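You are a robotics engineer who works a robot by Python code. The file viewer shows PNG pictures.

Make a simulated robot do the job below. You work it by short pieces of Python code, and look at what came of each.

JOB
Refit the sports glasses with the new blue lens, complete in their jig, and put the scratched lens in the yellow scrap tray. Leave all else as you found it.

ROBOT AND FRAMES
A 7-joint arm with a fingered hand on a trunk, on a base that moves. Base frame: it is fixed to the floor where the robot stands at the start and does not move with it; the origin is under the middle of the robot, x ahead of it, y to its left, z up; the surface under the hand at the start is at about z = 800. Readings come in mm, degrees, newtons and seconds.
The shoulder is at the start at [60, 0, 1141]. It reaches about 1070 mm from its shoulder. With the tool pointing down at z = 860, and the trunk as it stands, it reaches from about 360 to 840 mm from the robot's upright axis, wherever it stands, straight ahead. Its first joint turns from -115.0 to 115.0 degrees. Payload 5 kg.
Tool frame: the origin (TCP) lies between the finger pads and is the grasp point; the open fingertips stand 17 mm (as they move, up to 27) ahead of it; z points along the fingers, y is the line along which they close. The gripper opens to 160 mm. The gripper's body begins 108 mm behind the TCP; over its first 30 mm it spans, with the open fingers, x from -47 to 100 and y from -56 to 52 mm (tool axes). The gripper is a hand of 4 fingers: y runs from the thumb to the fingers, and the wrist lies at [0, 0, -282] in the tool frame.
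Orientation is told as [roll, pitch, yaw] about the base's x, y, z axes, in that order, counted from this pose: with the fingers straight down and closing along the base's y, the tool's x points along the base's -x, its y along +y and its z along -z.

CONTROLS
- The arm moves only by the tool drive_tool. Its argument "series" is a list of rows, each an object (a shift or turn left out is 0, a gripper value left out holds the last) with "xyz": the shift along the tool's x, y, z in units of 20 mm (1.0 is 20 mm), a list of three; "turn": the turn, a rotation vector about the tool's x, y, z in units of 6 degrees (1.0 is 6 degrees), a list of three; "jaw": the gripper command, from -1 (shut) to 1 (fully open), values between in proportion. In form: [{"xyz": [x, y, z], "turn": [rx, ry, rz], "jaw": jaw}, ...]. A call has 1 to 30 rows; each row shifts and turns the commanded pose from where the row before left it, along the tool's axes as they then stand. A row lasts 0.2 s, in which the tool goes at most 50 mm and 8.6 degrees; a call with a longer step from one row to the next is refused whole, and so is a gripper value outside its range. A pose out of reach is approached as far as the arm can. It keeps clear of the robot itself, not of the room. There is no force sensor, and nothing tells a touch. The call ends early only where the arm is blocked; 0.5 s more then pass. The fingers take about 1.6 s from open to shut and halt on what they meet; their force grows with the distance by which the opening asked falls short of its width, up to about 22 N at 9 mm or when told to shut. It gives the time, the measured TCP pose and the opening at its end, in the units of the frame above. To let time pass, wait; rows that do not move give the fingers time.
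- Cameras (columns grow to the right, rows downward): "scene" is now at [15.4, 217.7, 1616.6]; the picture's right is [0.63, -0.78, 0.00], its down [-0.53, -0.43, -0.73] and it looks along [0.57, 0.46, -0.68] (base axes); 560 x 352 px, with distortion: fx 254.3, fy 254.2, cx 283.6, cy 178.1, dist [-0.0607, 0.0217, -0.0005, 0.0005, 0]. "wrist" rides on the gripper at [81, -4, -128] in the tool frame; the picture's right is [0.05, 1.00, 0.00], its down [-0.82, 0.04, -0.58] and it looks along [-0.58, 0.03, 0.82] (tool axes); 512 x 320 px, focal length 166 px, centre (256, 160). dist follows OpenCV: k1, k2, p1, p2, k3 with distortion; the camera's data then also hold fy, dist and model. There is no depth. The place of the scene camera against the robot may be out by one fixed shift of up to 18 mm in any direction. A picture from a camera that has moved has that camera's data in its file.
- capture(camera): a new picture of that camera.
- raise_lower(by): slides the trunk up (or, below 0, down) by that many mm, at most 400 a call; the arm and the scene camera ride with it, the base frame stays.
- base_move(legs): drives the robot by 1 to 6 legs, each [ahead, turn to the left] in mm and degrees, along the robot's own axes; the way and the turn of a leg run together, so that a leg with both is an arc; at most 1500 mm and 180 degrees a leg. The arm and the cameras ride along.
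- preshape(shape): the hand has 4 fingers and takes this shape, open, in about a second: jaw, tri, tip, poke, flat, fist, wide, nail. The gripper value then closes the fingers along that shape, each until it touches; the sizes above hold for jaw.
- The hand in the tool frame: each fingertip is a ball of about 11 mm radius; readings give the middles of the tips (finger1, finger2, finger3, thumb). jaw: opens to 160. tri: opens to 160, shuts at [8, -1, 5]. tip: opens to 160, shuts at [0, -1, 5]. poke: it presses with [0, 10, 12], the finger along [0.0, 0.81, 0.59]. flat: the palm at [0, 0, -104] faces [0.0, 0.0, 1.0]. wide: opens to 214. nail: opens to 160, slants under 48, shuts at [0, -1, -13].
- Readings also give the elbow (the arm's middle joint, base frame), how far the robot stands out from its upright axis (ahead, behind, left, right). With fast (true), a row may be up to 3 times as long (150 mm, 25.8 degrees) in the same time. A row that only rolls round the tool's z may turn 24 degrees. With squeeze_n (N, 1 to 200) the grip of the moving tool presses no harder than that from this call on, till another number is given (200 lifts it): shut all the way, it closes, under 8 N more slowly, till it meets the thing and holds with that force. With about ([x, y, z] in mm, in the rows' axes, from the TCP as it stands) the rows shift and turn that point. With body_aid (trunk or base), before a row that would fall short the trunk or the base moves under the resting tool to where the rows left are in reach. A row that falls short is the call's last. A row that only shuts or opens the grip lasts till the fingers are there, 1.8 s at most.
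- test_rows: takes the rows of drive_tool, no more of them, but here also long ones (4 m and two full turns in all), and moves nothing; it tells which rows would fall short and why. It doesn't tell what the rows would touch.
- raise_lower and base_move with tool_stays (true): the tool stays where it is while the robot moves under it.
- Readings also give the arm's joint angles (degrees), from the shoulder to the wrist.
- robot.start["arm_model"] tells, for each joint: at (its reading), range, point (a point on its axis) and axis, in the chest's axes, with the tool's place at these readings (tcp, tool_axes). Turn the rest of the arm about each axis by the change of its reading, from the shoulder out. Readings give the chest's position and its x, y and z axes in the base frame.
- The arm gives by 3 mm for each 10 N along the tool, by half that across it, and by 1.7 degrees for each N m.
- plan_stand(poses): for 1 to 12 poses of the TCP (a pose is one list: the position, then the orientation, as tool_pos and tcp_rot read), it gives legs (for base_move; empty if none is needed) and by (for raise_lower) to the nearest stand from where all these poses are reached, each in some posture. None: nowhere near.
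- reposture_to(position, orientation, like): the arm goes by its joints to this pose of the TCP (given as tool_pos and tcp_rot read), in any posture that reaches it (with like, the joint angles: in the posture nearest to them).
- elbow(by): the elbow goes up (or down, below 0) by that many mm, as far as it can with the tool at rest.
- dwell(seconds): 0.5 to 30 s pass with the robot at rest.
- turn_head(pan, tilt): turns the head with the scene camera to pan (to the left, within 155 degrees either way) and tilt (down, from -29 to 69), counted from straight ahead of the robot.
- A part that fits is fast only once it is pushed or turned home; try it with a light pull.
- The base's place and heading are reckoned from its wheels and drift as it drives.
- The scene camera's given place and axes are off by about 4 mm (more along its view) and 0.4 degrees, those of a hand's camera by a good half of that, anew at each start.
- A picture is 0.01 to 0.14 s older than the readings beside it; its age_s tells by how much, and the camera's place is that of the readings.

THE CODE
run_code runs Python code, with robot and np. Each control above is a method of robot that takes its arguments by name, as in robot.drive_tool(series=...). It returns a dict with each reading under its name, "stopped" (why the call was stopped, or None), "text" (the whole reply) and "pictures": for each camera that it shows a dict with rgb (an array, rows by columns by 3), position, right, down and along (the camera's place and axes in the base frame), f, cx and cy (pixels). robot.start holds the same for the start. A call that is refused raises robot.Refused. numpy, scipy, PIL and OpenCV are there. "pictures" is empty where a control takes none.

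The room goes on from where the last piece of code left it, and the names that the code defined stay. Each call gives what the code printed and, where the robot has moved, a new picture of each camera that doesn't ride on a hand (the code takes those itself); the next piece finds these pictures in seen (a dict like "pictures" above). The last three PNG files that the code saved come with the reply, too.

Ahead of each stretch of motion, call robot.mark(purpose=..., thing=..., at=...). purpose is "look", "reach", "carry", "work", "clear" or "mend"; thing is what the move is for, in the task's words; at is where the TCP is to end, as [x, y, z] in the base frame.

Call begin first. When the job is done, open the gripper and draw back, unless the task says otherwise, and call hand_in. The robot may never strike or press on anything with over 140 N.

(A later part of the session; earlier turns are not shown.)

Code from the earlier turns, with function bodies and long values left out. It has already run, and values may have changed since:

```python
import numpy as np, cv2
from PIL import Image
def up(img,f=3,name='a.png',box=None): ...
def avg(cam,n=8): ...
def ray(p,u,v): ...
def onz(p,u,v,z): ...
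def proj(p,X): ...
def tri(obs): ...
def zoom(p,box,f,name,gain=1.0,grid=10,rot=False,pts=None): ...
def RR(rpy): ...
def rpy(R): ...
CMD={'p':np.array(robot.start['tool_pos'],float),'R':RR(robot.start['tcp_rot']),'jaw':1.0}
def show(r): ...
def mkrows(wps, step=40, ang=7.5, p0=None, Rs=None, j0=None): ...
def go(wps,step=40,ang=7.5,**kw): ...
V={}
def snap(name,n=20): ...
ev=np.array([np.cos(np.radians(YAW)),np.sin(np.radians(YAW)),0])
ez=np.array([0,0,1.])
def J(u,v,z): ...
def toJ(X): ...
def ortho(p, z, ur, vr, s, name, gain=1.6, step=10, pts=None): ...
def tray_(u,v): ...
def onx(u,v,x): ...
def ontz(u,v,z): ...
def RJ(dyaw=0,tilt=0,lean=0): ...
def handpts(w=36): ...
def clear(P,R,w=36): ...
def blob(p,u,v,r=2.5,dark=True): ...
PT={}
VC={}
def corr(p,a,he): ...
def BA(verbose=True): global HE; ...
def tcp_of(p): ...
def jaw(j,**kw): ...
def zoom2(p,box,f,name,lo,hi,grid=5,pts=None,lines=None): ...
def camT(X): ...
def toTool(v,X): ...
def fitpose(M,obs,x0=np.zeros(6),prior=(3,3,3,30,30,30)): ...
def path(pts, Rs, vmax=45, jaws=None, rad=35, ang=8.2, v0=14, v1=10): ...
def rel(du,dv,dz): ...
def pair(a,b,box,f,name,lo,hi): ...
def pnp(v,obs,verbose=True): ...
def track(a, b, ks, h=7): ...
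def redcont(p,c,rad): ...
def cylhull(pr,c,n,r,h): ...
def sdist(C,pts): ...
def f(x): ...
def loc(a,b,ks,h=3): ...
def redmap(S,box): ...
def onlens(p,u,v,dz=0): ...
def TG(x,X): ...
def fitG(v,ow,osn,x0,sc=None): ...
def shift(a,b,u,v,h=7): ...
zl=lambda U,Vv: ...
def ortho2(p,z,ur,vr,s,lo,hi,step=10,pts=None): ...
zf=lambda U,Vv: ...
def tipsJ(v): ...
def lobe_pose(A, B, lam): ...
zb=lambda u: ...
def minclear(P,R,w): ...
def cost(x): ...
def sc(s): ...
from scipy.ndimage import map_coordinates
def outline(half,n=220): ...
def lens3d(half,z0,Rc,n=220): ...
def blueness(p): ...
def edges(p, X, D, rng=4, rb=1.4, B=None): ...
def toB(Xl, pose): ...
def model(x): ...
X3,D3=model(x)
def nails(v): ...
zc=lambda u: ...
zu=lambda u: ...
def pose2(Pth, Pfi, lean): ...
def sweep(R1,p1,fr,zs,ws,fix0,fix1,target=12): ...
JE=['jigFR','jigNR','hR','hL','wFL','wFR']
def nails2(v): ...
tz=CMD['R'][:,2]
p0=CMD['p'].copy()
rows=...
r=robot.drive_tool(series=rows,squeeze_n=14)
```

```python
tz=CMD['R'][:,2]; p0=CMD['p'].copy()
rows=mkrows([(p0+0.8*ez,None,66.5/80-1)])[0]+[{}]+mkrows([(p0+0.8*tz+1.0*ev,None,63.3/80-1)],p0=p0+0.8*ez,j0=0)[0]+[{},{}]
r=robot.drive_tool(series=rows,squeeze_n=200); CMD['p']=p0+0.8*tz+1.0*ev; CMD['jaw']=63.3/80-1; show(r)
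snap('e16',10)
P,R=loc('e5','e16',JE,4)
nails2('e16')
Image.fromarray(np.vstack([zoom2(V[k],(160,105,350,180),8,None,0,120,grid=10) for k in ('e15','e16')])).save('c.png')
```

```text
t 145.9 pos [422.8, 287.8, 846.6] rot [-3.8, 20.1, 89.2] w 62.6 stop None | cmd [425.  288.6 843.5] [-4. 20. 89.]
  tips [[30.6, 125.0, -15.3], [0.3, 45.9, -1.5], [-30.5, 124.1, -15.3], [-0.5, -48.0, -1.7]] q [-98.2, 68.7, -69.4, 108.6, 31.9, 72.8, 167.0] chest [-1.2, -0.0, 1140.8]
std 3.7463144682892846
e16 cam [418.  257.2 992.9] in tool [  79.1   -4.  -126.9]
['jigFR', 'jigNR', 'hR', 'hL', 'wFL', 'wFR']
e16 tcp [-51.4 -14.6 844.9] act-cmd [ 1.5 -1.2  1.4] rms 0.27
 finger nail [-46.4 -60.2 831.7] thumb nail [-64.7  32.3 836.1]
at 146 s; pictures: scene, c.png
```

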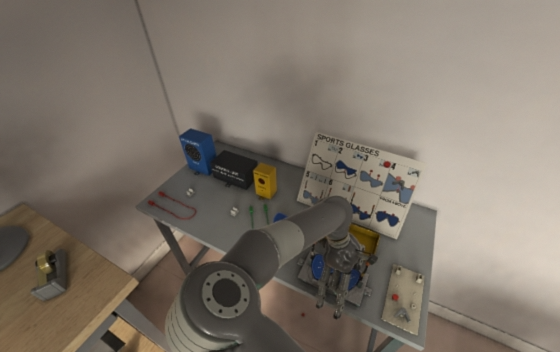

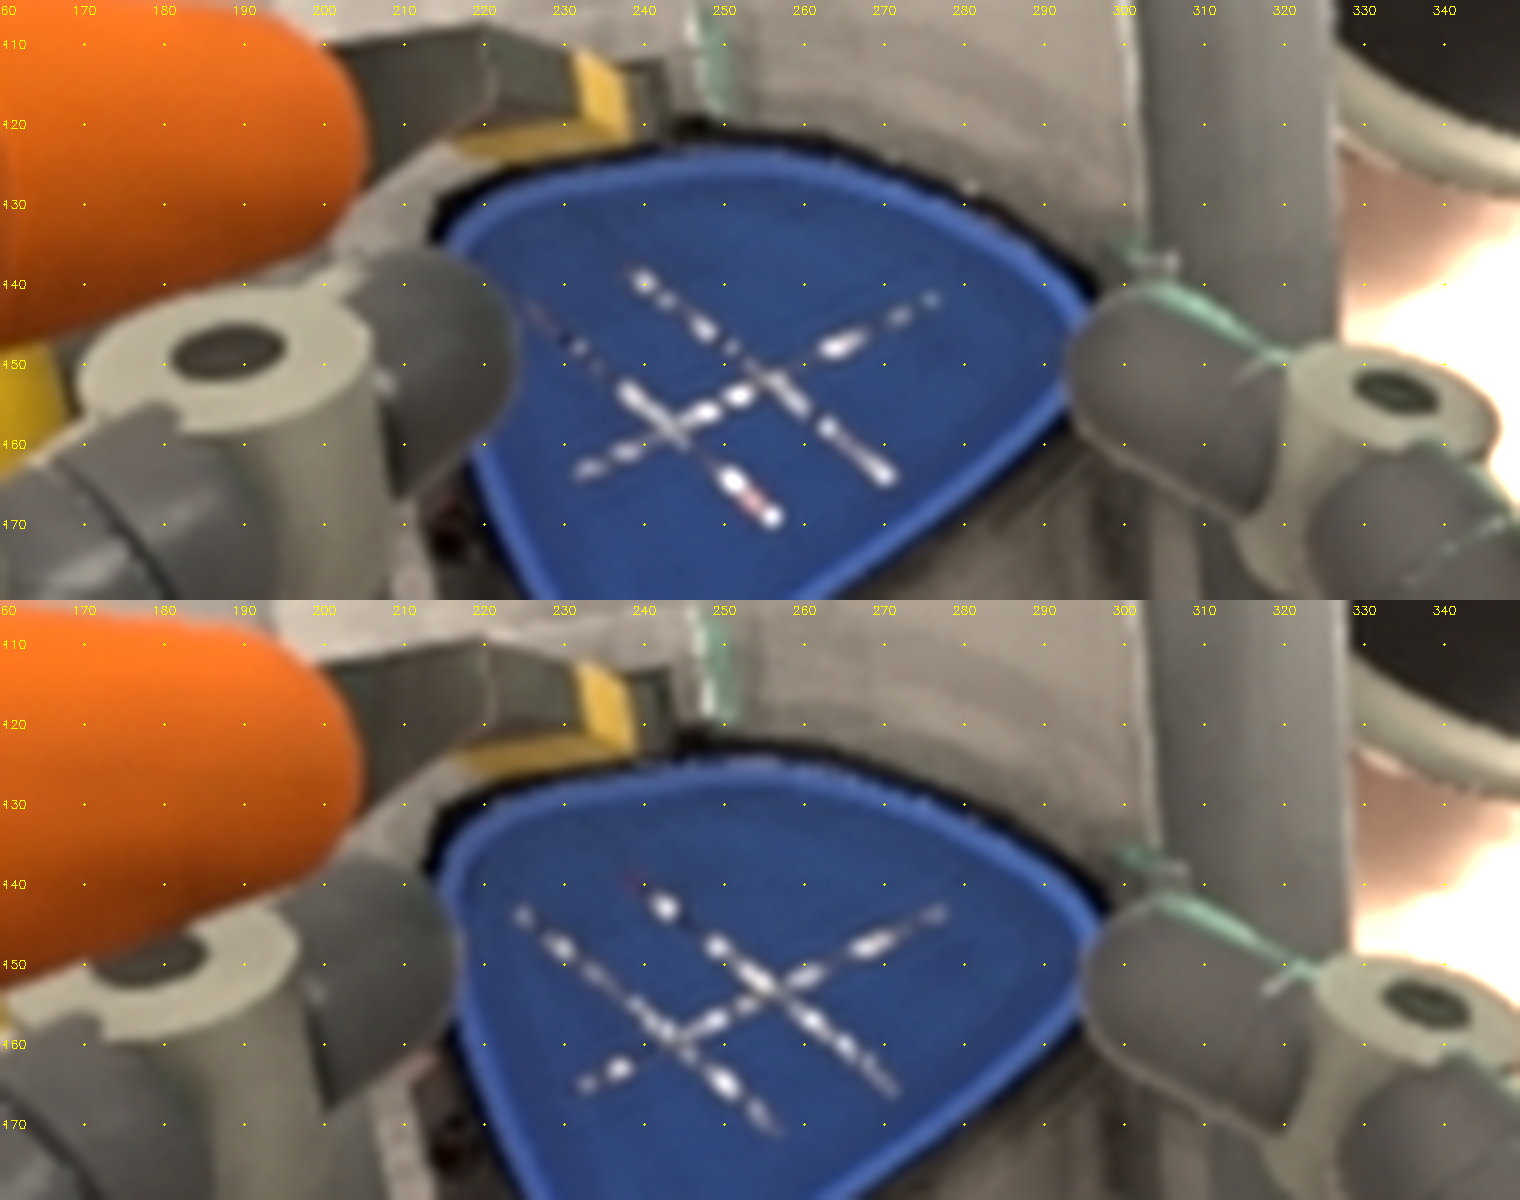

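```python
p0=CMD['p'].copy(); q=p0+4.0*tz
rows=mkrows([(p0+3.4*tz,None,None)])[0]+[{}]+mkrows([(q,None,60/80-1)],p0=p0+3.4*tz,j0=0)[0]+[{},{}]
r=robot.drive_tool(series=rows); CMD['p']=q; CMD['jaw']=60/80-1; show(r)
snap('e17',10)
P,R=loc('e5','e17',JE,4)
nails2('e17')
Image.fromarray(np.vstack([zoom2(V[k],(160,105,350,180),8,None,0,120,grid=10) for k in ('e16','e17')])).save('c.png')
```

```text
t 147.6 pos [423.1, 288.1, 847.1] rot [-3.9, 19.9, 89.4] w 62.8 stop None | cmd [425.3 287.2 839.7] [-4. 20. 89.]
  tips [[30.8, 102.9, 2.0], [-0.1, 45.4, 0.0], [-30.6, 103.9, 0.1], [0.0, -40.4, -3.3]] q [-98.2, 68.7, -69.4, 108.7, 32.0, 72.6, 166.9] chest [-1.6, -0.1, 1140.9]
std 4.389618952982066
e17 cam [418.1 257.3 993.4] in tool [  78.8   -4.  -127.1]
['jigFR', 'jigNR', 'hR', 'hL', 'wFL']
e17 tcp [-51.3 -14.4 845.4] act-cmd [ 2.9 -1.   5.7] rms 0.17
 finger nail [-46.7 -59.4 830.6] thumb nail [-62.9  25.1 837.9]
at 148 s; pictures: scene, c.png
```

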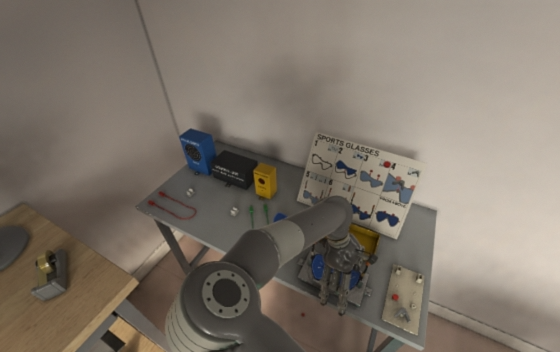

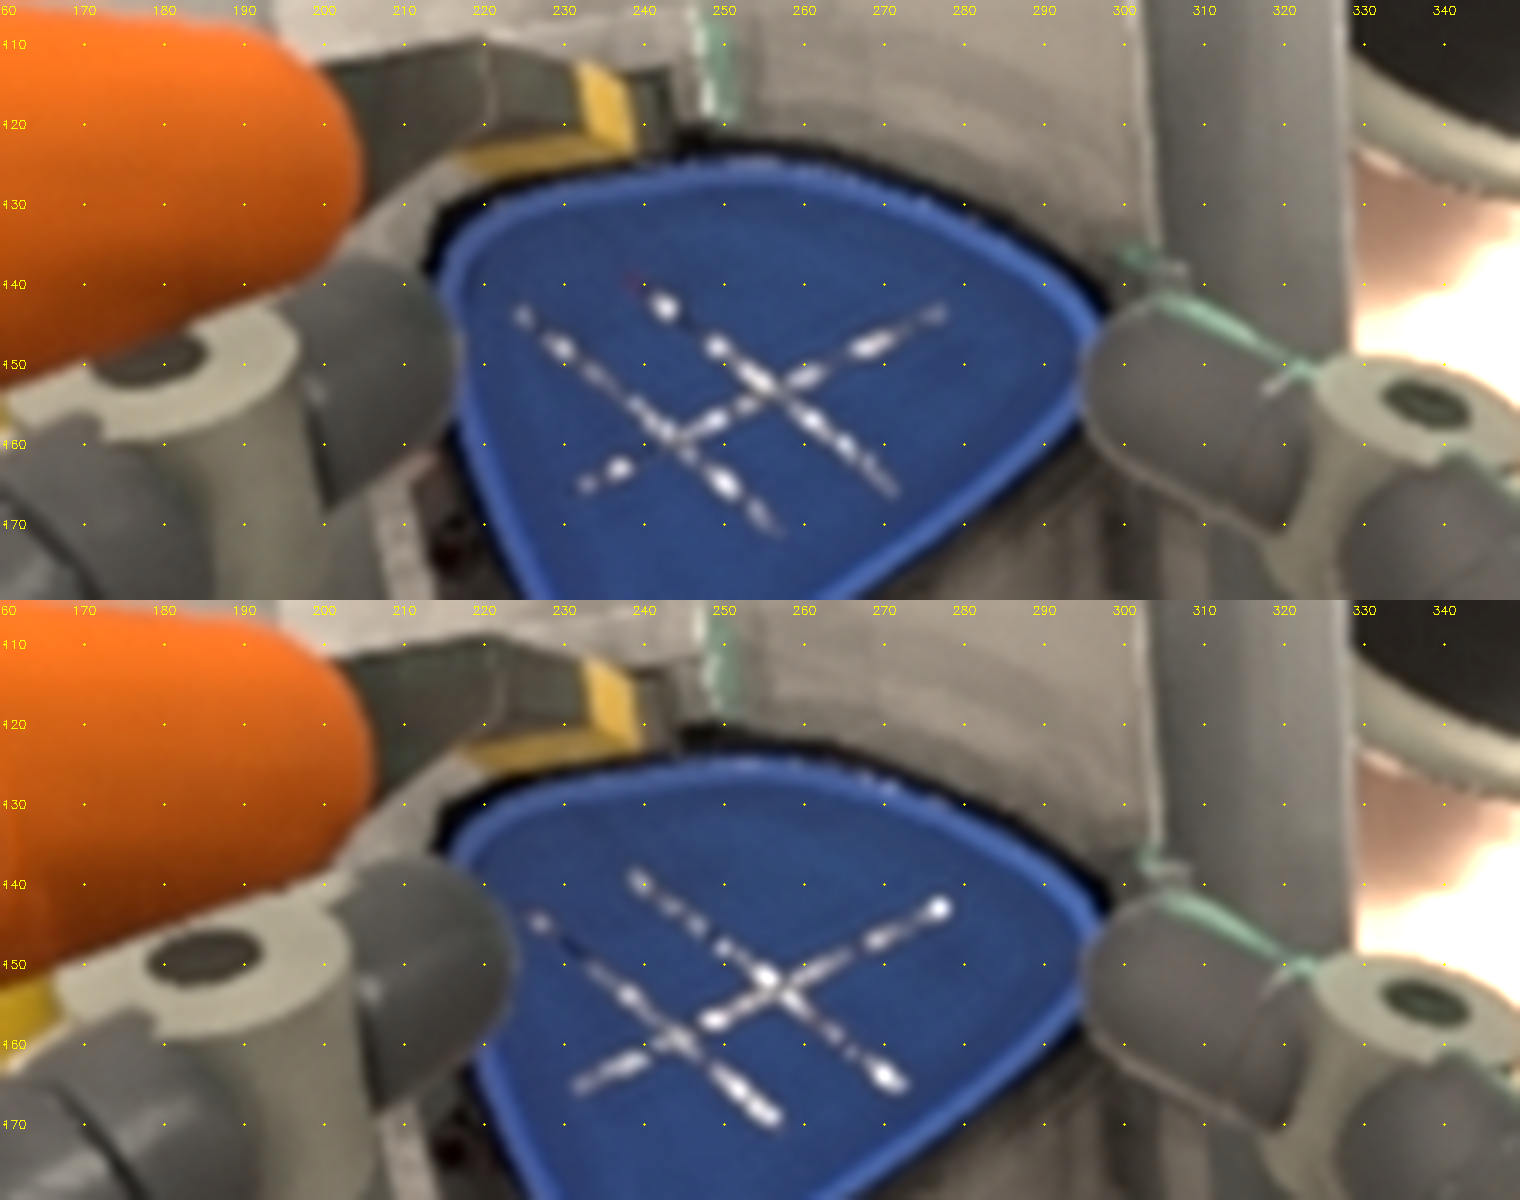

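```python
q=rel(0.5,1.5,0.3)
r=robot.drive_tool(series=mkrows([(q,None,53/80-1)])[0]+[{},{},{}]); CMD['p']=q; CMD['jaw']=53/80-1; show(r)
snap('e18',10)
P,R=loc('e5','e18',JE,4)
nails2('e18')
Image.fromarray(np.vstack([zoom2(V[k],(160,105,350,180),8,None,0,120,grid=10) for k in ('e17','e18')])).save('c.png')
```

```text
t 148.6 pos [424.3, 289.0, 846.2] rot [-3.9, 20.0, 89.4] w 63.3 stop None | cmd [426.6 288.  840. ] [-4. 20. 89.]
  tips [[30.2, 94.9, 4.3], [0.2, 46.7, -0.2], [-30.2, 94.6, 3.8], [0.2, -39.9, -2.8]] q [-98.0, 68.8, -69.4, 108.3, 31.7, 72.9, 166.9] chest [-1.9, -0.3, 1140.9]
std 3.0147781237713636
e18 cam [418.3 258.1 995.2] in tool [  80.1   -3.1 -129.5]
['jigFR', 'jigNR', 'hR', 'hL', 'wFL']
e18 tcp [-51.1 -13.4 846. ] act-cmd [ 2.6 -1.6  5.9] rms 0.13
 finger nail [-46.5 -59.8 831.4] thumb nail [-63.   25.5 838. ]
at 149 s; pictures: scene, c.png
```

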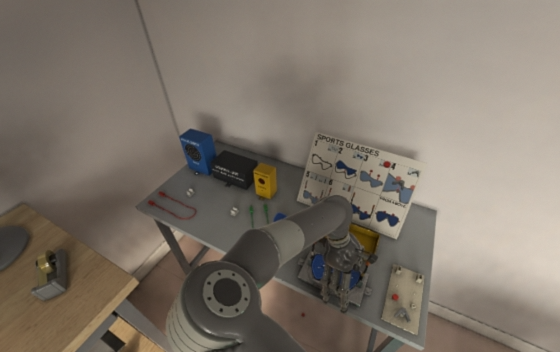

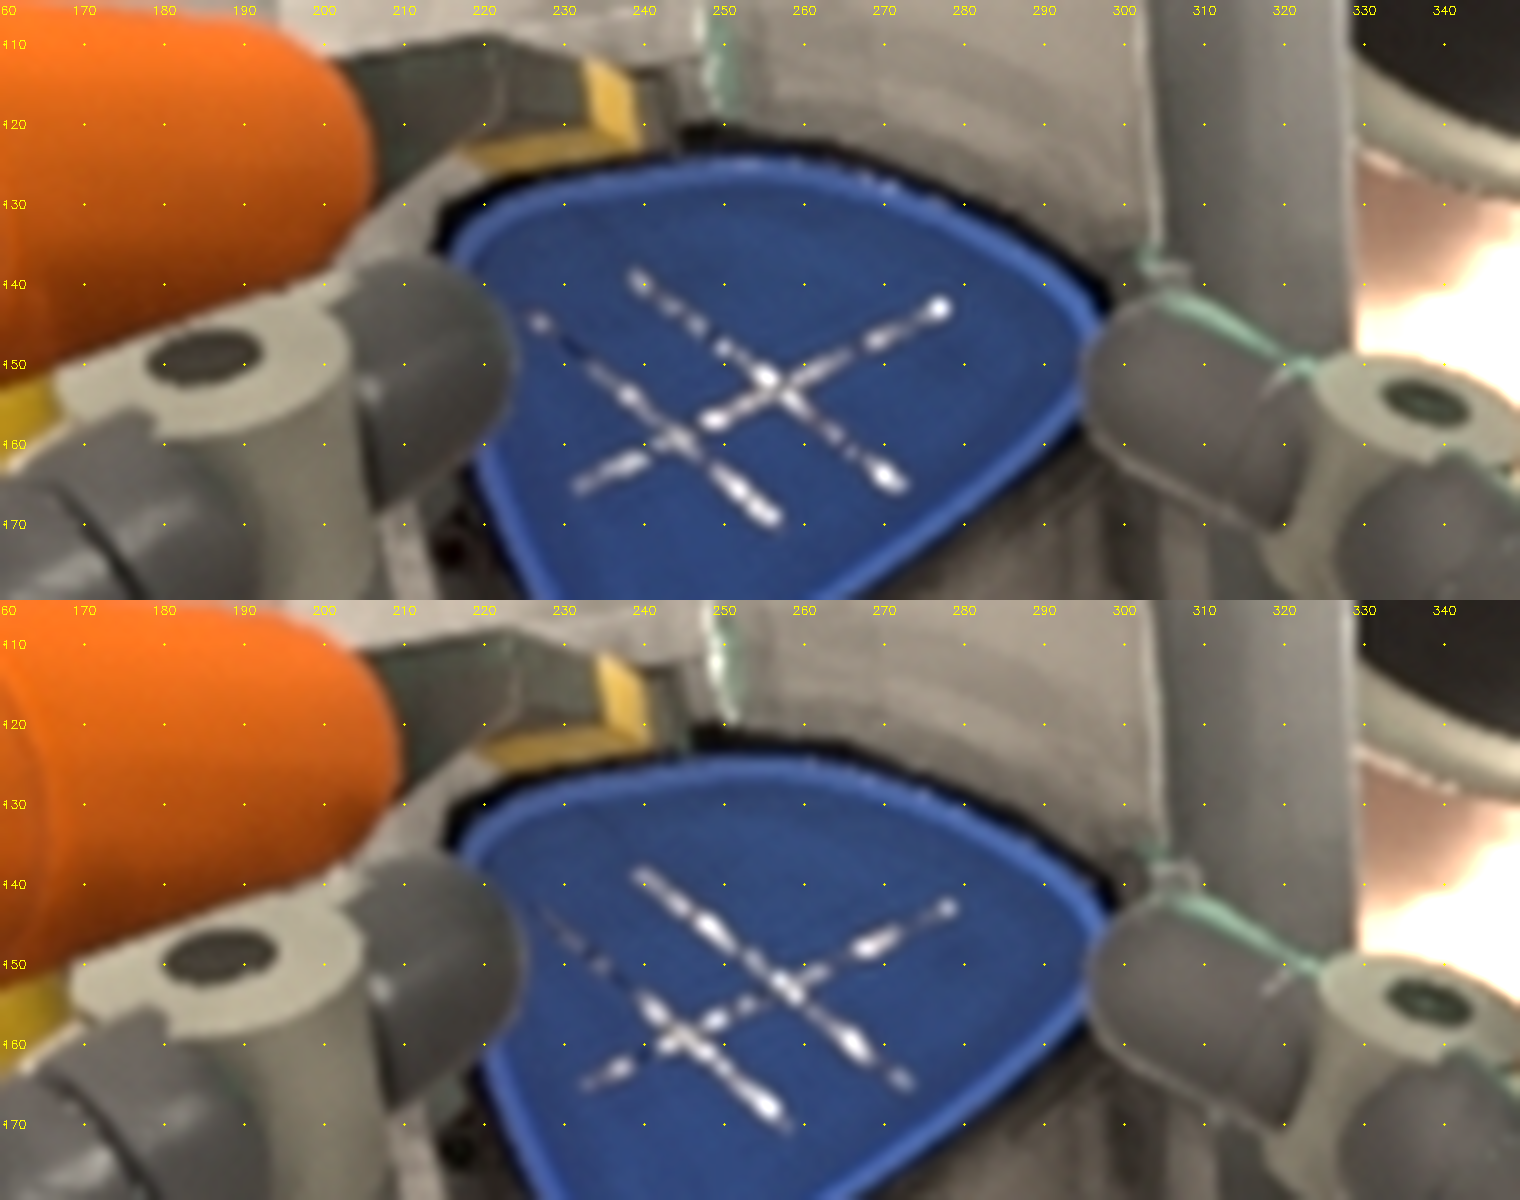

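```python
robot.mark(purpose="work",thing="scratched lens",at=[float(x) for x in rel(2,-1.5,10)])
go([(rel(2.0,-1.5,10),None,None,1.7)])
snap('e19',10)
P,R=loc('e5','e19',['jigFR','jigNR','wFL','wFR'],4)
nails2('e19')
o=track('e5','e19',['crossL','x1','x2','hR','hL'],4)
for k in o: print(k,(np.array(o[k])-proj(VC['e19'],PT[k])[0]).round(2))
Image.fromarray(np.hstack([zoom2(V[k],(185,75,335,255),5,None,0,120,grid=10,lines=[proj(VC[k],X3)]) for k in ('e18','e19')])).save('c.png')
```

```text
t 150.4 pos [423.8, 290.2, 849.6] rot [-3.9, 20.1, 89.3] w 63.5 stop None | cmd [424.8 289.7 850. ] [-4. 20. 89.]
  tips [[30.2, 94.9, 4.3], [0.1, 46.0, 0.4], [-30.2, 94.6, 3.8], [-0.3, -40.9, -1.5]] q [-98.5, 68.5, -69.8, 108.8, 31.5, 72.9, 166.9] chest [-0.9, -0.3, 1140.8]
std 1.9824300884476098
e19 cam [417.7 259.1 996.9] in tool [  79.9   -3.  -127.7]
['jigFR', 'jigNR', 'wFL']
e19 tcp [-51.1 -14.2 847.5] act-cmd [ 0.7 -0.8 -2.5] rms 0.14
 finger nail [-46.8 -59.8 832.4] thumb nail [-63.1  25.8 838.3]
x2 [-0.12 -0.47]
hR [-0.68 -0.24]
hL [-0.49 -0.72]
at 150 s; pictures: scene, c.png
```

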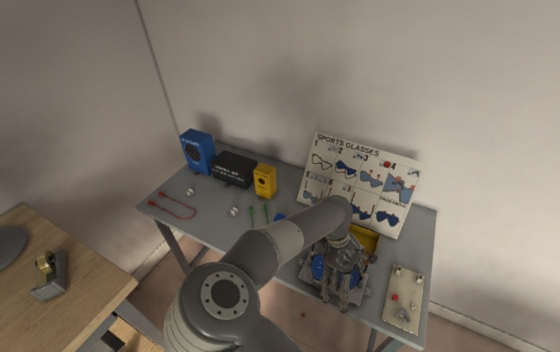

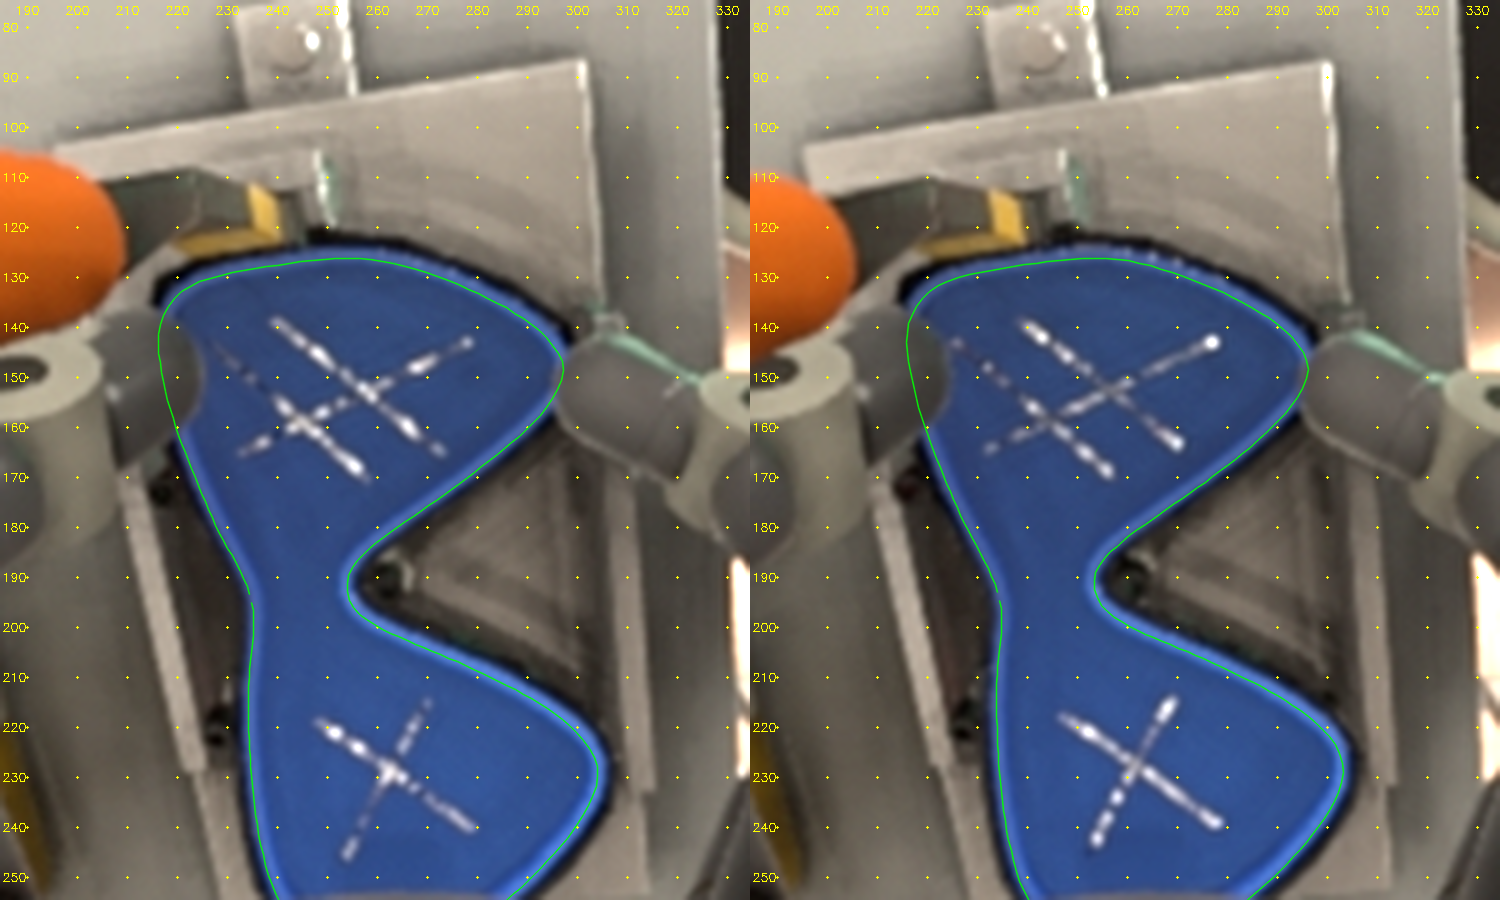

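```python
go([(rel(0,0,3.5),None,None,1.2)])
snap('e20',10)
P,R=loc('e5','e20',['jigFR','jigNR','wFL','wFR'],4)
nails2('e20')
o=track('e5','e20',['crossL','x1','x2','hR','hL'],4)
for k in o: print(k,(np.array(o[k])-proj(VC['e20'],PT[k])[0]).round(2))
Image.fromarray(np.hstack([zoom2(V[k],(185,75,335,255),5,None,0,120,grid=10,lines=[proj(VC[k],X3)]) for k in ('e19','e20')])).save('c.png')
```

```text
t 151.2 pos [423.9, 289.0, 853.9] rot [-4.0, 20.1, 89.7] w 63.5 stop None | cmd [424.8 289.7 853.5] [-4. 20. 89.]
  tips [[30.2, 94.9, 4.3], [0.1, 46.0, 0.4], [-30.2, 94.6, 3.8], [-0.3, -40.9, -1.5]] q [-98.7, 68.2, -70.1, 108.8, 31.0, 73.1, 166.8] chest [-1.0, -0.4, 1140.9]
std 4.323030965955965
e20 cam [ 417.8  259.3 1001.1] in tool [  78.5   -3.  -128.1]
['jigFR', 'jigNR', 'wFL']
e20 tcp [-51.  -14.5 851.7] act-cmd [ 0.7 -1.1 -1.8] rms 0.22
 finger nail [-46.8 -60.1 836.5] thumb nail [-63.1  25.5 842.5]
hR [-1.22  0.57]
hL [-0.51  0.3 ]
at 151 s; pictures: scene, c.png
```

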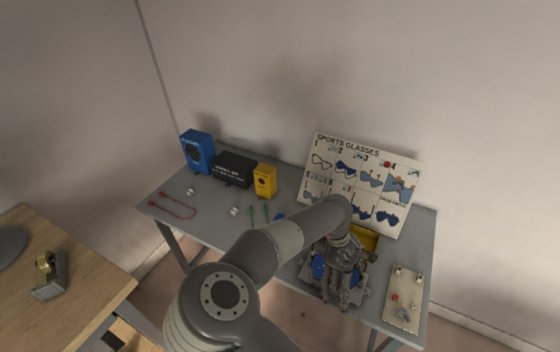

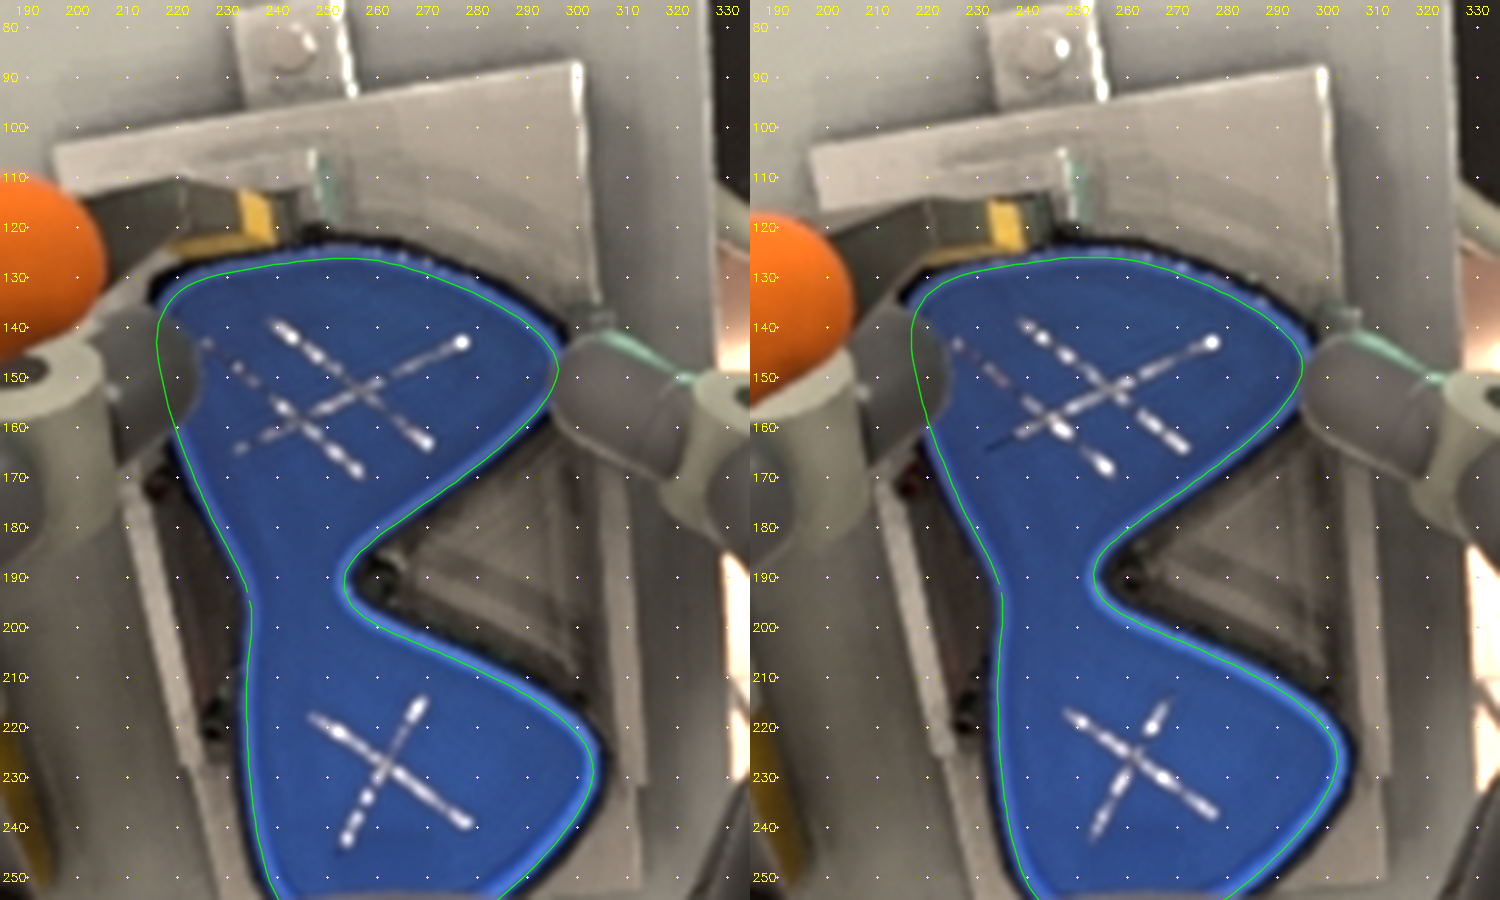

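```python
robot.mark(purpose="mend",thing="frame in the jig",at=[float(x) for x in J(-51.3,-14,845)])
go([(J(-52.2,-13.2,846),None,None,3),(J(-53.7,-12.8,838.0),None,None,3)])
snap('e21',10)
P,R=loc('e5','e21',['jigFR','jigNR','wFL','wFR'],4)
nails2('e21')
o=track('e5','e21',['crossL','x1','x2','hR','hL'],4)
for k in o: print(k,(np.array(o[k])-proj(VC['e21'],PT[k])[0]).round(2))
Image.fromarray(np.hstack([zoom2(V[k],(185,75,335,255),5,None,0,120,grid=10,lines=[proj(VC[k],X3)]) for k in ('e18','e21')])).save('c.png')
```

```text
t 152.8 pos [423.1, 289.7, 847.4] rot [-4.0, 20.0, 89.4] w 63.5 stop None | cmd [425.7 287.9 838. ] [-4. 20. 89.]
  tips [[30.2, 94.9, 4.3], [0.1, 47.5, -0.2], [-30.2, 94.6, 3.8], [0.5, -40.0, -2.6]] q [-98.2, 68.8, -69.5, 108.5, 31.9, 72.7, 166.9] chest [-1.4, -1.2, 1141.7]
std 2.2972106889002832
e21 cam [418.8 259.2 995.3] in tool [  79.3   -5.  -128.5]
['jigFR', 'jigNR', 'wFL']
e21 tcp [-51.  -13.6 845.9] act-cmd [ 2.7 -0.8  7.9] rms 0.12
 finger nail [-46.2 -60.7 831.1] thumb nail [-63.2  25.4 837.9]
crossL [-0.32 -0.26]
hR [-0.24 -0.38]
hL [-0.5  -0.43]
at 153 s; pictures: scene, c.png
```

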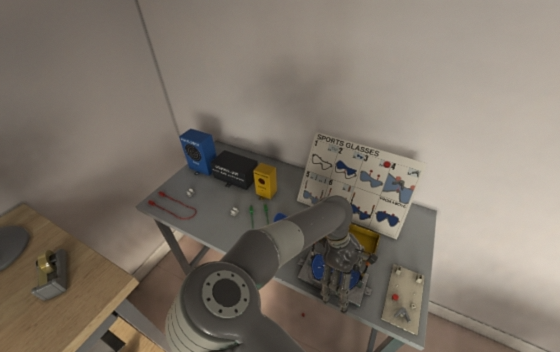

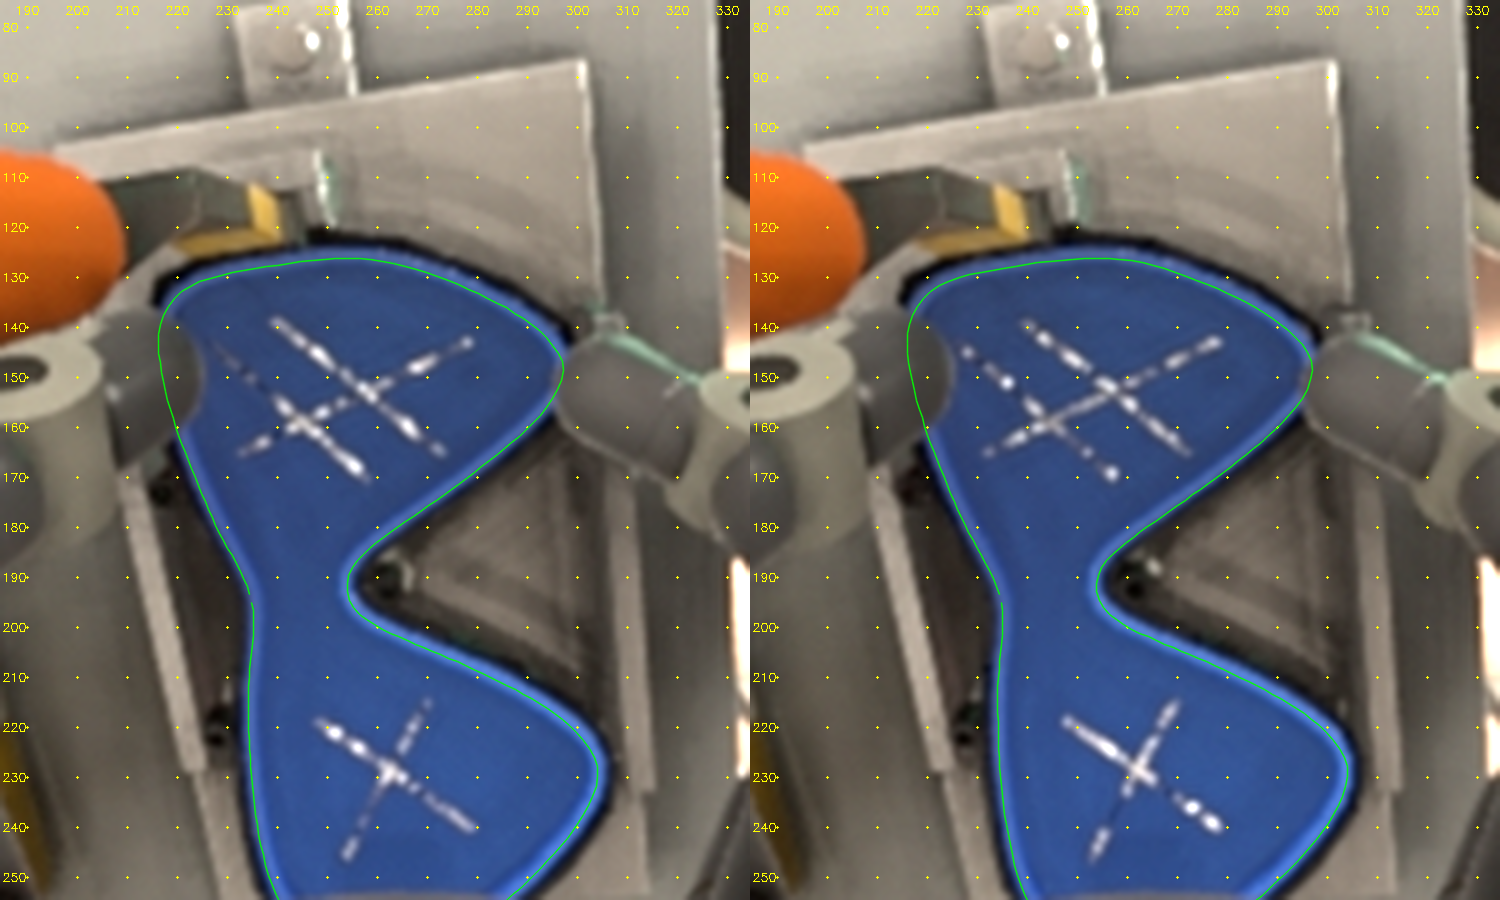

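```python
robot.mark(purpose="reach",thing="scratched lens",at=[float(x) for x in J(-51,-14,848.4)])
rows=[{'jaw':60.5/80-1,'xyz':[0,0,0.001]},{}]+mkrows([(J(-52.3,-13.0,847.5),None,None,3.3),(J(-51.9,-13.2,850.2),None,None,0.9)])[0]+[{},{}]
r=robot.drive_tool(series=rows,squeeze_n=1.6); CMD['p']=J(-51.9,-13.2,850.2); CMD['jaw']=60.5/80-1; show(r)
snap('e22',10)
P,R=loc('e5','e22',['jigFR','jigNR','wFL','wFR'],4)
nails2('e22')
o=track('e5','e22',['crossL','x1','x2','hR','hL'],4)
for k in o: print(k,(np.array(o[k])-proj(VC['e22'],PT[k])[0]).round(2))
Image.fromarray(np.hstack([zoom2(V[k],(185,75,335,255),5,None,0,120,grid=10,lines=[proj(VC[k],X3)]) for k in ('e21','e22')])).save('c.png')
```

```text
t 155.4 pos [425.6, 289.1, 851.6] rot [-4.1, 20.0, 88.9] w 60.8 stop None | cmd [425.  289.6 850.2] [-4. 20. 89.]
  tips [[29.7, 124.0, -13.5], [-0.3, 41.3, -1.7], [-30.7, 122.0, -12.1], [-0.8, -43.1, -5.6]] q [-98.3, 68.5, -70.0, 108.5, 31.5, 73.1, 167.1] chest [-0.8, 0.6, 1140.7]
std 2.9367574935486638
e22 cam [420.1 257.8 999. ] in tool [  79.9   -4.2 -127.8]
['jigNR', 'wFL', 'wFR']
e22 tcp [-51.7 -11.3 849.8] act-cmd [ 0.2  1.9 -0.4] rms 0.23
 finger nail [-46.8 -52.1 836.6] thumb nail [-62.6  30.9 844.6]
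crossL [-0.81 -0.08]
hR [-0.36 -0.67]
hL [-0.49 -0.68]
at 155 s; pictures: scene, c.png
```

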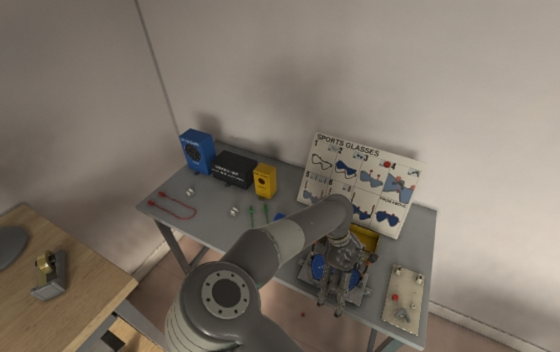

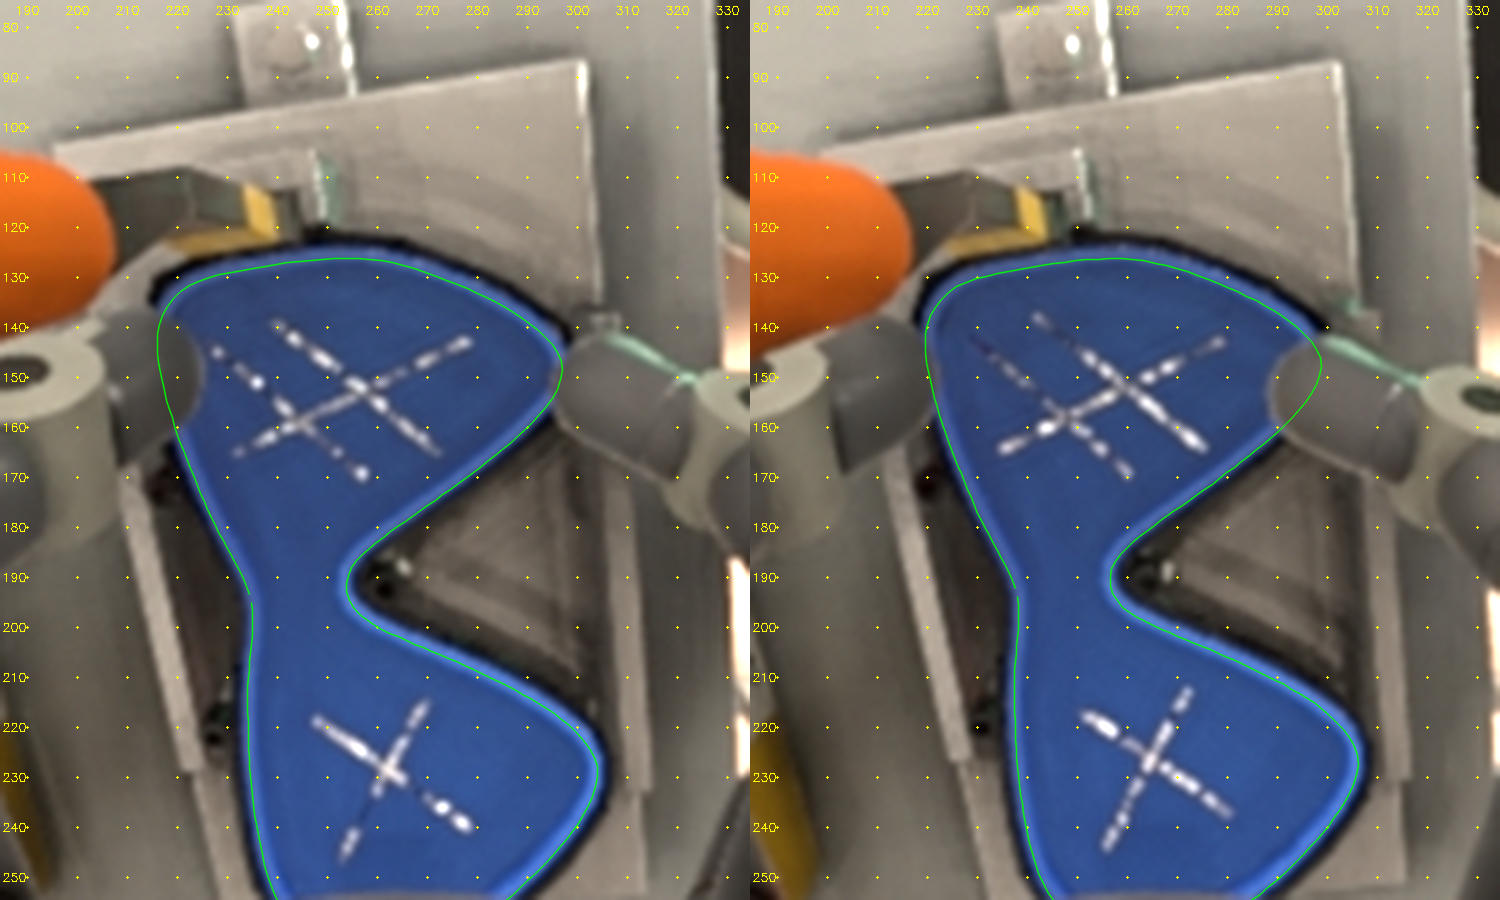

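```python
jaw(62.8/80-1,squeeze_n=14)
snap('e23',20)
P,R=loc('e5','e23',JE,4)
def toolcam(v):
    p=VC[v]; P,R=tcp_of(p); q=dict(p); q['position']=R.T@(p['position']-P)
    for k in('right','down','along'): q[k]=R.T@p[k]
    return q,P,R
def onx(q,u,w,x):
    o,d=ray(q,u,w); return o+d*(x-o[0])/d[0]
def digits(v,dbg=False):
    q,P,R=toolcam(v); B=blueness(V[v]); out={}
    for nm,i,r,sg,xs,L,a,d in(('finger',1,11.0,-1,11,26.2,10.5,8.3),('thumb',3,12.3,1,13,23.9,10.5,9.5)):
        c=V[v]['tips'][i].copy(); c[0]=0.3
        for it in range(2):
            dv=c-q['position']; dv/=np.linalg.norm(dv); e1=np.array([0,sg,0.])-dv*dv[1]*sg; e1/=np.linalg.norm(e1); e2=np.cross(dv,e1)
            obs=[]
            for th in np.radians(np.arange(-75,76,6)):
                n=np.cos(th)*e1+np.sin(th)*e2; s=np.arange(-3,3.01,.2); U=proj(q,c+(r+s)[:,None]*n); b=map_coordinates(B,[U[:,1],U[:,0]],order=1)
                if b[-5:].min()>18 and b[:4].max()<9:
                    j=np.argmax(b>0.5*(b[-5:].mean()+b[:4].mean())); obs.append((np.cos(th),np.sin(th),s[j]-0.1))
            if len(obs)>=4:
                A_=np.array(obs); M_=np.vstack([A_[:,:2],[[0.15,0],[0,0.5]]]); dd=np.linalg.lstsq(M_,np.r_[A_[:,2],0,0],rcond=None)[0]
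                U=proj(q,c+dd[0]*e1+dd[1]*e2)[0]; c=onx(q,U[0],U[1],0.3)
        # last joint: dark spot on its face
        g=V[v]['rgb'].astype(float).mean(2); D0=np.array([xs,c[1]-sg*(19 if i==1 else 16),c[2]-17]); U=proj(q,D0)[0]
        gs=cv2.blur(g,(9,3)); sub=gs[int(U[1])-6:int(U[1])+7,int(U[0])-8:int(U[0])+9]; yy,xx=np.unravel_index(sub.argmin(),sub.shape); u0,w0=int(U[0])-8+xx,int(U[1])-6+yy
        for it in range(3):
            ys,xs_=np.mgrid[int(w0)-6:int(w0)+8,int(u0)-11:int(u0)+13]; m=((xs_-u0)/9.5)**2+((ys-w0)/4.8)**2<1; a_=g[ys,xs_]; th=0.5*(a_[m].min()+np.percentile(a_[m],90)); wg=np.clip(th-a_,0,0.3*(th-a_[m].min()))*m
            u0,w0=(wg*xs_).sum()/wg.sum(),(wg*ys).sum()/wg.sum()
        dy=18
        for it in range(4):
            zD=c[2]-np.sqrt(max(L*L-dy*dy,1)); o,dr=ray(q,u0,w0); dep=(np.array([xs,c[1]-sg*dy,zD])-o)@q['along']; D=o+dr*dep/(dr@q['along']); dy=min(abs(D[1]-c[1]),L-.1)
        sl_=np.arccos(dy/L); n_=c+np.array([0,sg*(a*np.cos(sl_)-d*np.sin(sl_)),a*np.sin(sl_)+d*np.cos(sl_)])
        out[nm]=(c,n_,P+R@n_)
        print(f' {v} {nm}: n={len(obs)} centre',c[1:].round(1),'read',V[v]['tips'][i][1:],'slope',np.degrees(sl_).round(0),'nail tool',n_[1:].round(1),'jig',toJ(P+R@n_).round(1))
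    print('   gap',round(out['finger'][1][1]-out['thumb'][1][1],1)); return out
for k in ['e6','e9','e10','e11','e17','e18','e19','e21','e22','e23']: digits(k)
```

```text
t 155.9 pos [425.6, 289.2, 851.5] rot [-4.1, 20.0, 88.9] w 61.3 stop None | cmd [425.  289.6 850.2] [-4. 20. 89.]
  tips [[30.0, 123.8, -15.7], [0.8, 42.4, -0.8], [-29.8, 122.6, -13.5], [0.7, -43.7, -2.6]] q [-98.3, 68.5, -70.0, 108.5, 31.5, 73.1, 167.1] chest [-0.8, 0.6, 1140.7]
std 2.886978464497072
e23 cam [420.1 257.9 998.9] in tool [  79.9   -4.2 -127.8]
['jigNR', 'hR', 'hL', 'wFL', 'wFR']
e23 tcp [-51.2 -11.4 849.9] act-cmd [ 0.7  1.8 -0.3] rms 0.21
 e6 finger: n=14 centre [43.2 -0. ] read [41.5  1.2] slope 48.0 nail tool [42.2 13.3] jig [-42.  -57.  830.8]
 e6 thumb: n=19 centre [-43.9  -0.7] read [-45.4  -1. ] slope 62.0 nail tool [-47.4  13.1] jig [-59.9  30.5 837. ]
   gap 89.6
 e9 finger: n=17 centre [42.7 -0.3] read [41.   0.1] slope 46.0 nail tool [41.3 13. ] jig [-44.  -54.5 830.6]
 e9 thumb: n=17 centre [-43.9  -1. ] read [-45.1  -2.1] slope 63.0 nail tool [-47.7  12.6] jig [-61.7  32.4 836.8]
   gap 88.9
 e10 finger: n=17 centre [42.  -2.6] read [40.9 -2.7] slope 43.0 nail tool [40.  10.6] jig [-43.8 -54.  830.4]
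 e10 thumb: n=20 centre [-42.2  -4. ] read [-43.3  -5.7] slope 55.0 nail tool [-44.1  10. ] jig [-60.2  28.2 836.5]
   gap 84.1
 e11 finger: n=20 centre [39.  -5.2] read [38.  -6.3] slope 39.0 nail tool [36.1  7.8] jig [-44.7 -48.4 830.3]
 e11 thumb: n=16 centre [-43.3  -6. ] read [-44.6  -6.6] slope 43.0 nail tool [-42.2   8.1] jig [-60.2  28.2 836.2]
   gap 78.4
 e17 finger: n=12 centre [47.4 -0.2] read [45.4  0. ] slope 48.0 nail tool [46.6 13.1] jig [-47.2 -60.2 830.2]
 e17 thumb: n=19 centre [-40.5  -2.2] read [-40.4  -3.3] slope 5.0 nail tool [-30.9   8.2] jig [-60.4  15.8 839.8]
   gap 77.5
 e18 finger: n=12 centre [47.9 -0.7] read [46.7 -0.2] slope 49.0 nail tool [47.2 12.7] jig [-46.7 -59.8 831.1]
 e18 thumb: n=21 centre [-39.4  -2. ] read [-39.9  -2.8] slope 5.0 nail tool [-29.8   8.4] jig [-60.1  15.6 840.1]
   gap 77.0
 e19 finger: n=12 centre [47.4  0.6] read [46.   0.4] slope 48.0 nail tool [46.6 14. ] jig [-47.3 -60.  831.5]
 e19 thumb: n=19 centre [-39.9  -1.4] read [-40.9  -1.5] slope 53.0 nail tool [-41.3  12.7] jig [-63.8  26.1 838.5]
   gap 87.9
 e21 finger: n=12 centre [47.6 -0.3] read [47.5 -0.2] slope 49.0 nail tool [47.  13.1] jig [-46.8 -59.8 830.6]
 e21 thumb: n=19 centre [-39.4  -1.9] read [-40.   -2.6] slope 59.0 nail tool [-42.2  12. ] jig [-63.6  27.6 837.5]
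   gap 89.2
 e22 finger: n=19 centre [41.3 -1.7] read [41.3 -1.7] slope 44.0 nail tool [39.4 11.6] jig [-48.1 -50.  836.4]
 e22 thumb: n=13 centre [-41.6  -5. ] read [-43.1  -5.6] slope 5.0 nail tool [-32.    5.5] jig [-60.3  19.8 847.1]
   gap 71.4
 e23 finger: n=19 centre [42.6 -1.2] read [42.4 -0.8] slope 45.0 nail tool [41.1 12. ] jig [-47.5 -51.7 835.8]
 e23 thumb: n=12 centre [-43.   -2.9] read [-43.7  -2.6] slope 49.0 nail tool [-43.2  11.3] jig [-64.   30.7 842.5]
   gap 84.3
at 156 s; pictures: scene
```

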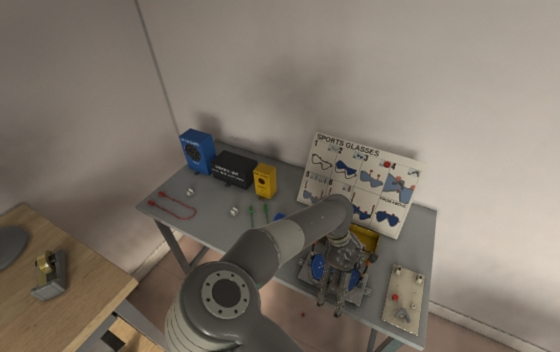

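```python
P,R=tcp_of(VC['e23']); 
q=rel(6.5,-4.2,-1.0); print(clear(q,CMD['R'],50))
rows=mkrows([(rel(3,-2,0.5),None,66.3/80-1),(q,None,None)])[0]+[{}]
r=robot.drive_tool(series=rows); CMD['p']=q; CMD['jaw']=66.3/80-1; show(r)
snap('e24',20)
P,R=loc('e5','e24',JE,4)
digits('e24')
zoom2(V['e24'],(160,105,350,180),8,'c.png',0,120,grid=10);
```

```text
{'thumb': (20.3, 851.4), 'f2': (50.7, 847.1), 'f1': (62.5, 851.7), 'f3': (49.8, 831.2), 'cam': (10.0, 982.5), 'rod': (26.3, 1002.4), 'body': (17.5, 933.5)}
t 156.8 pos [420.0, 296.1, 849.9] rot [-4.1, 20.0, 88.9] w 65.9 stop None | cmd [419.5 295.1 849.2] [-4. 20. 89.]
  tips [[30.0, 123.8, -15.7], [0.1, 44.6, 2.3], [-29.4, 122.2, -13.5], [0.9, -46.9, 0.4]] q [-99.2, 68.7, -69.9, 108.3, 31.4, 73.5, 168.0] chest [-0.9, 0.6, 1140.7]
std 3.0517558759059273
e24 cam [413.9 264.7 997.4] in tool [  80.1   -3.7 -127.9]
['jigNR', 'hR', 'hL', 'wFL']
e24 tcp [-43.4 -15.6 848.4] act-cmd [ 2.   1.8 -0.8] rms 0.31
 e24 finger: n=10 centre [44.2  0.7] read [44.6  2.3] slope 48.0 nail tool [43.3 14.1] jig [-40.1 -58.  832.3]
 e24 thumb: n=17 centre [-45.3   0.9] read [-46.9   0.4] slope 64.0 nail tool [-49.4  14.4] jig [-58.5  32.6 838.4]
   gap 92.7
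at 157 s; pictures: scene, c.png
```

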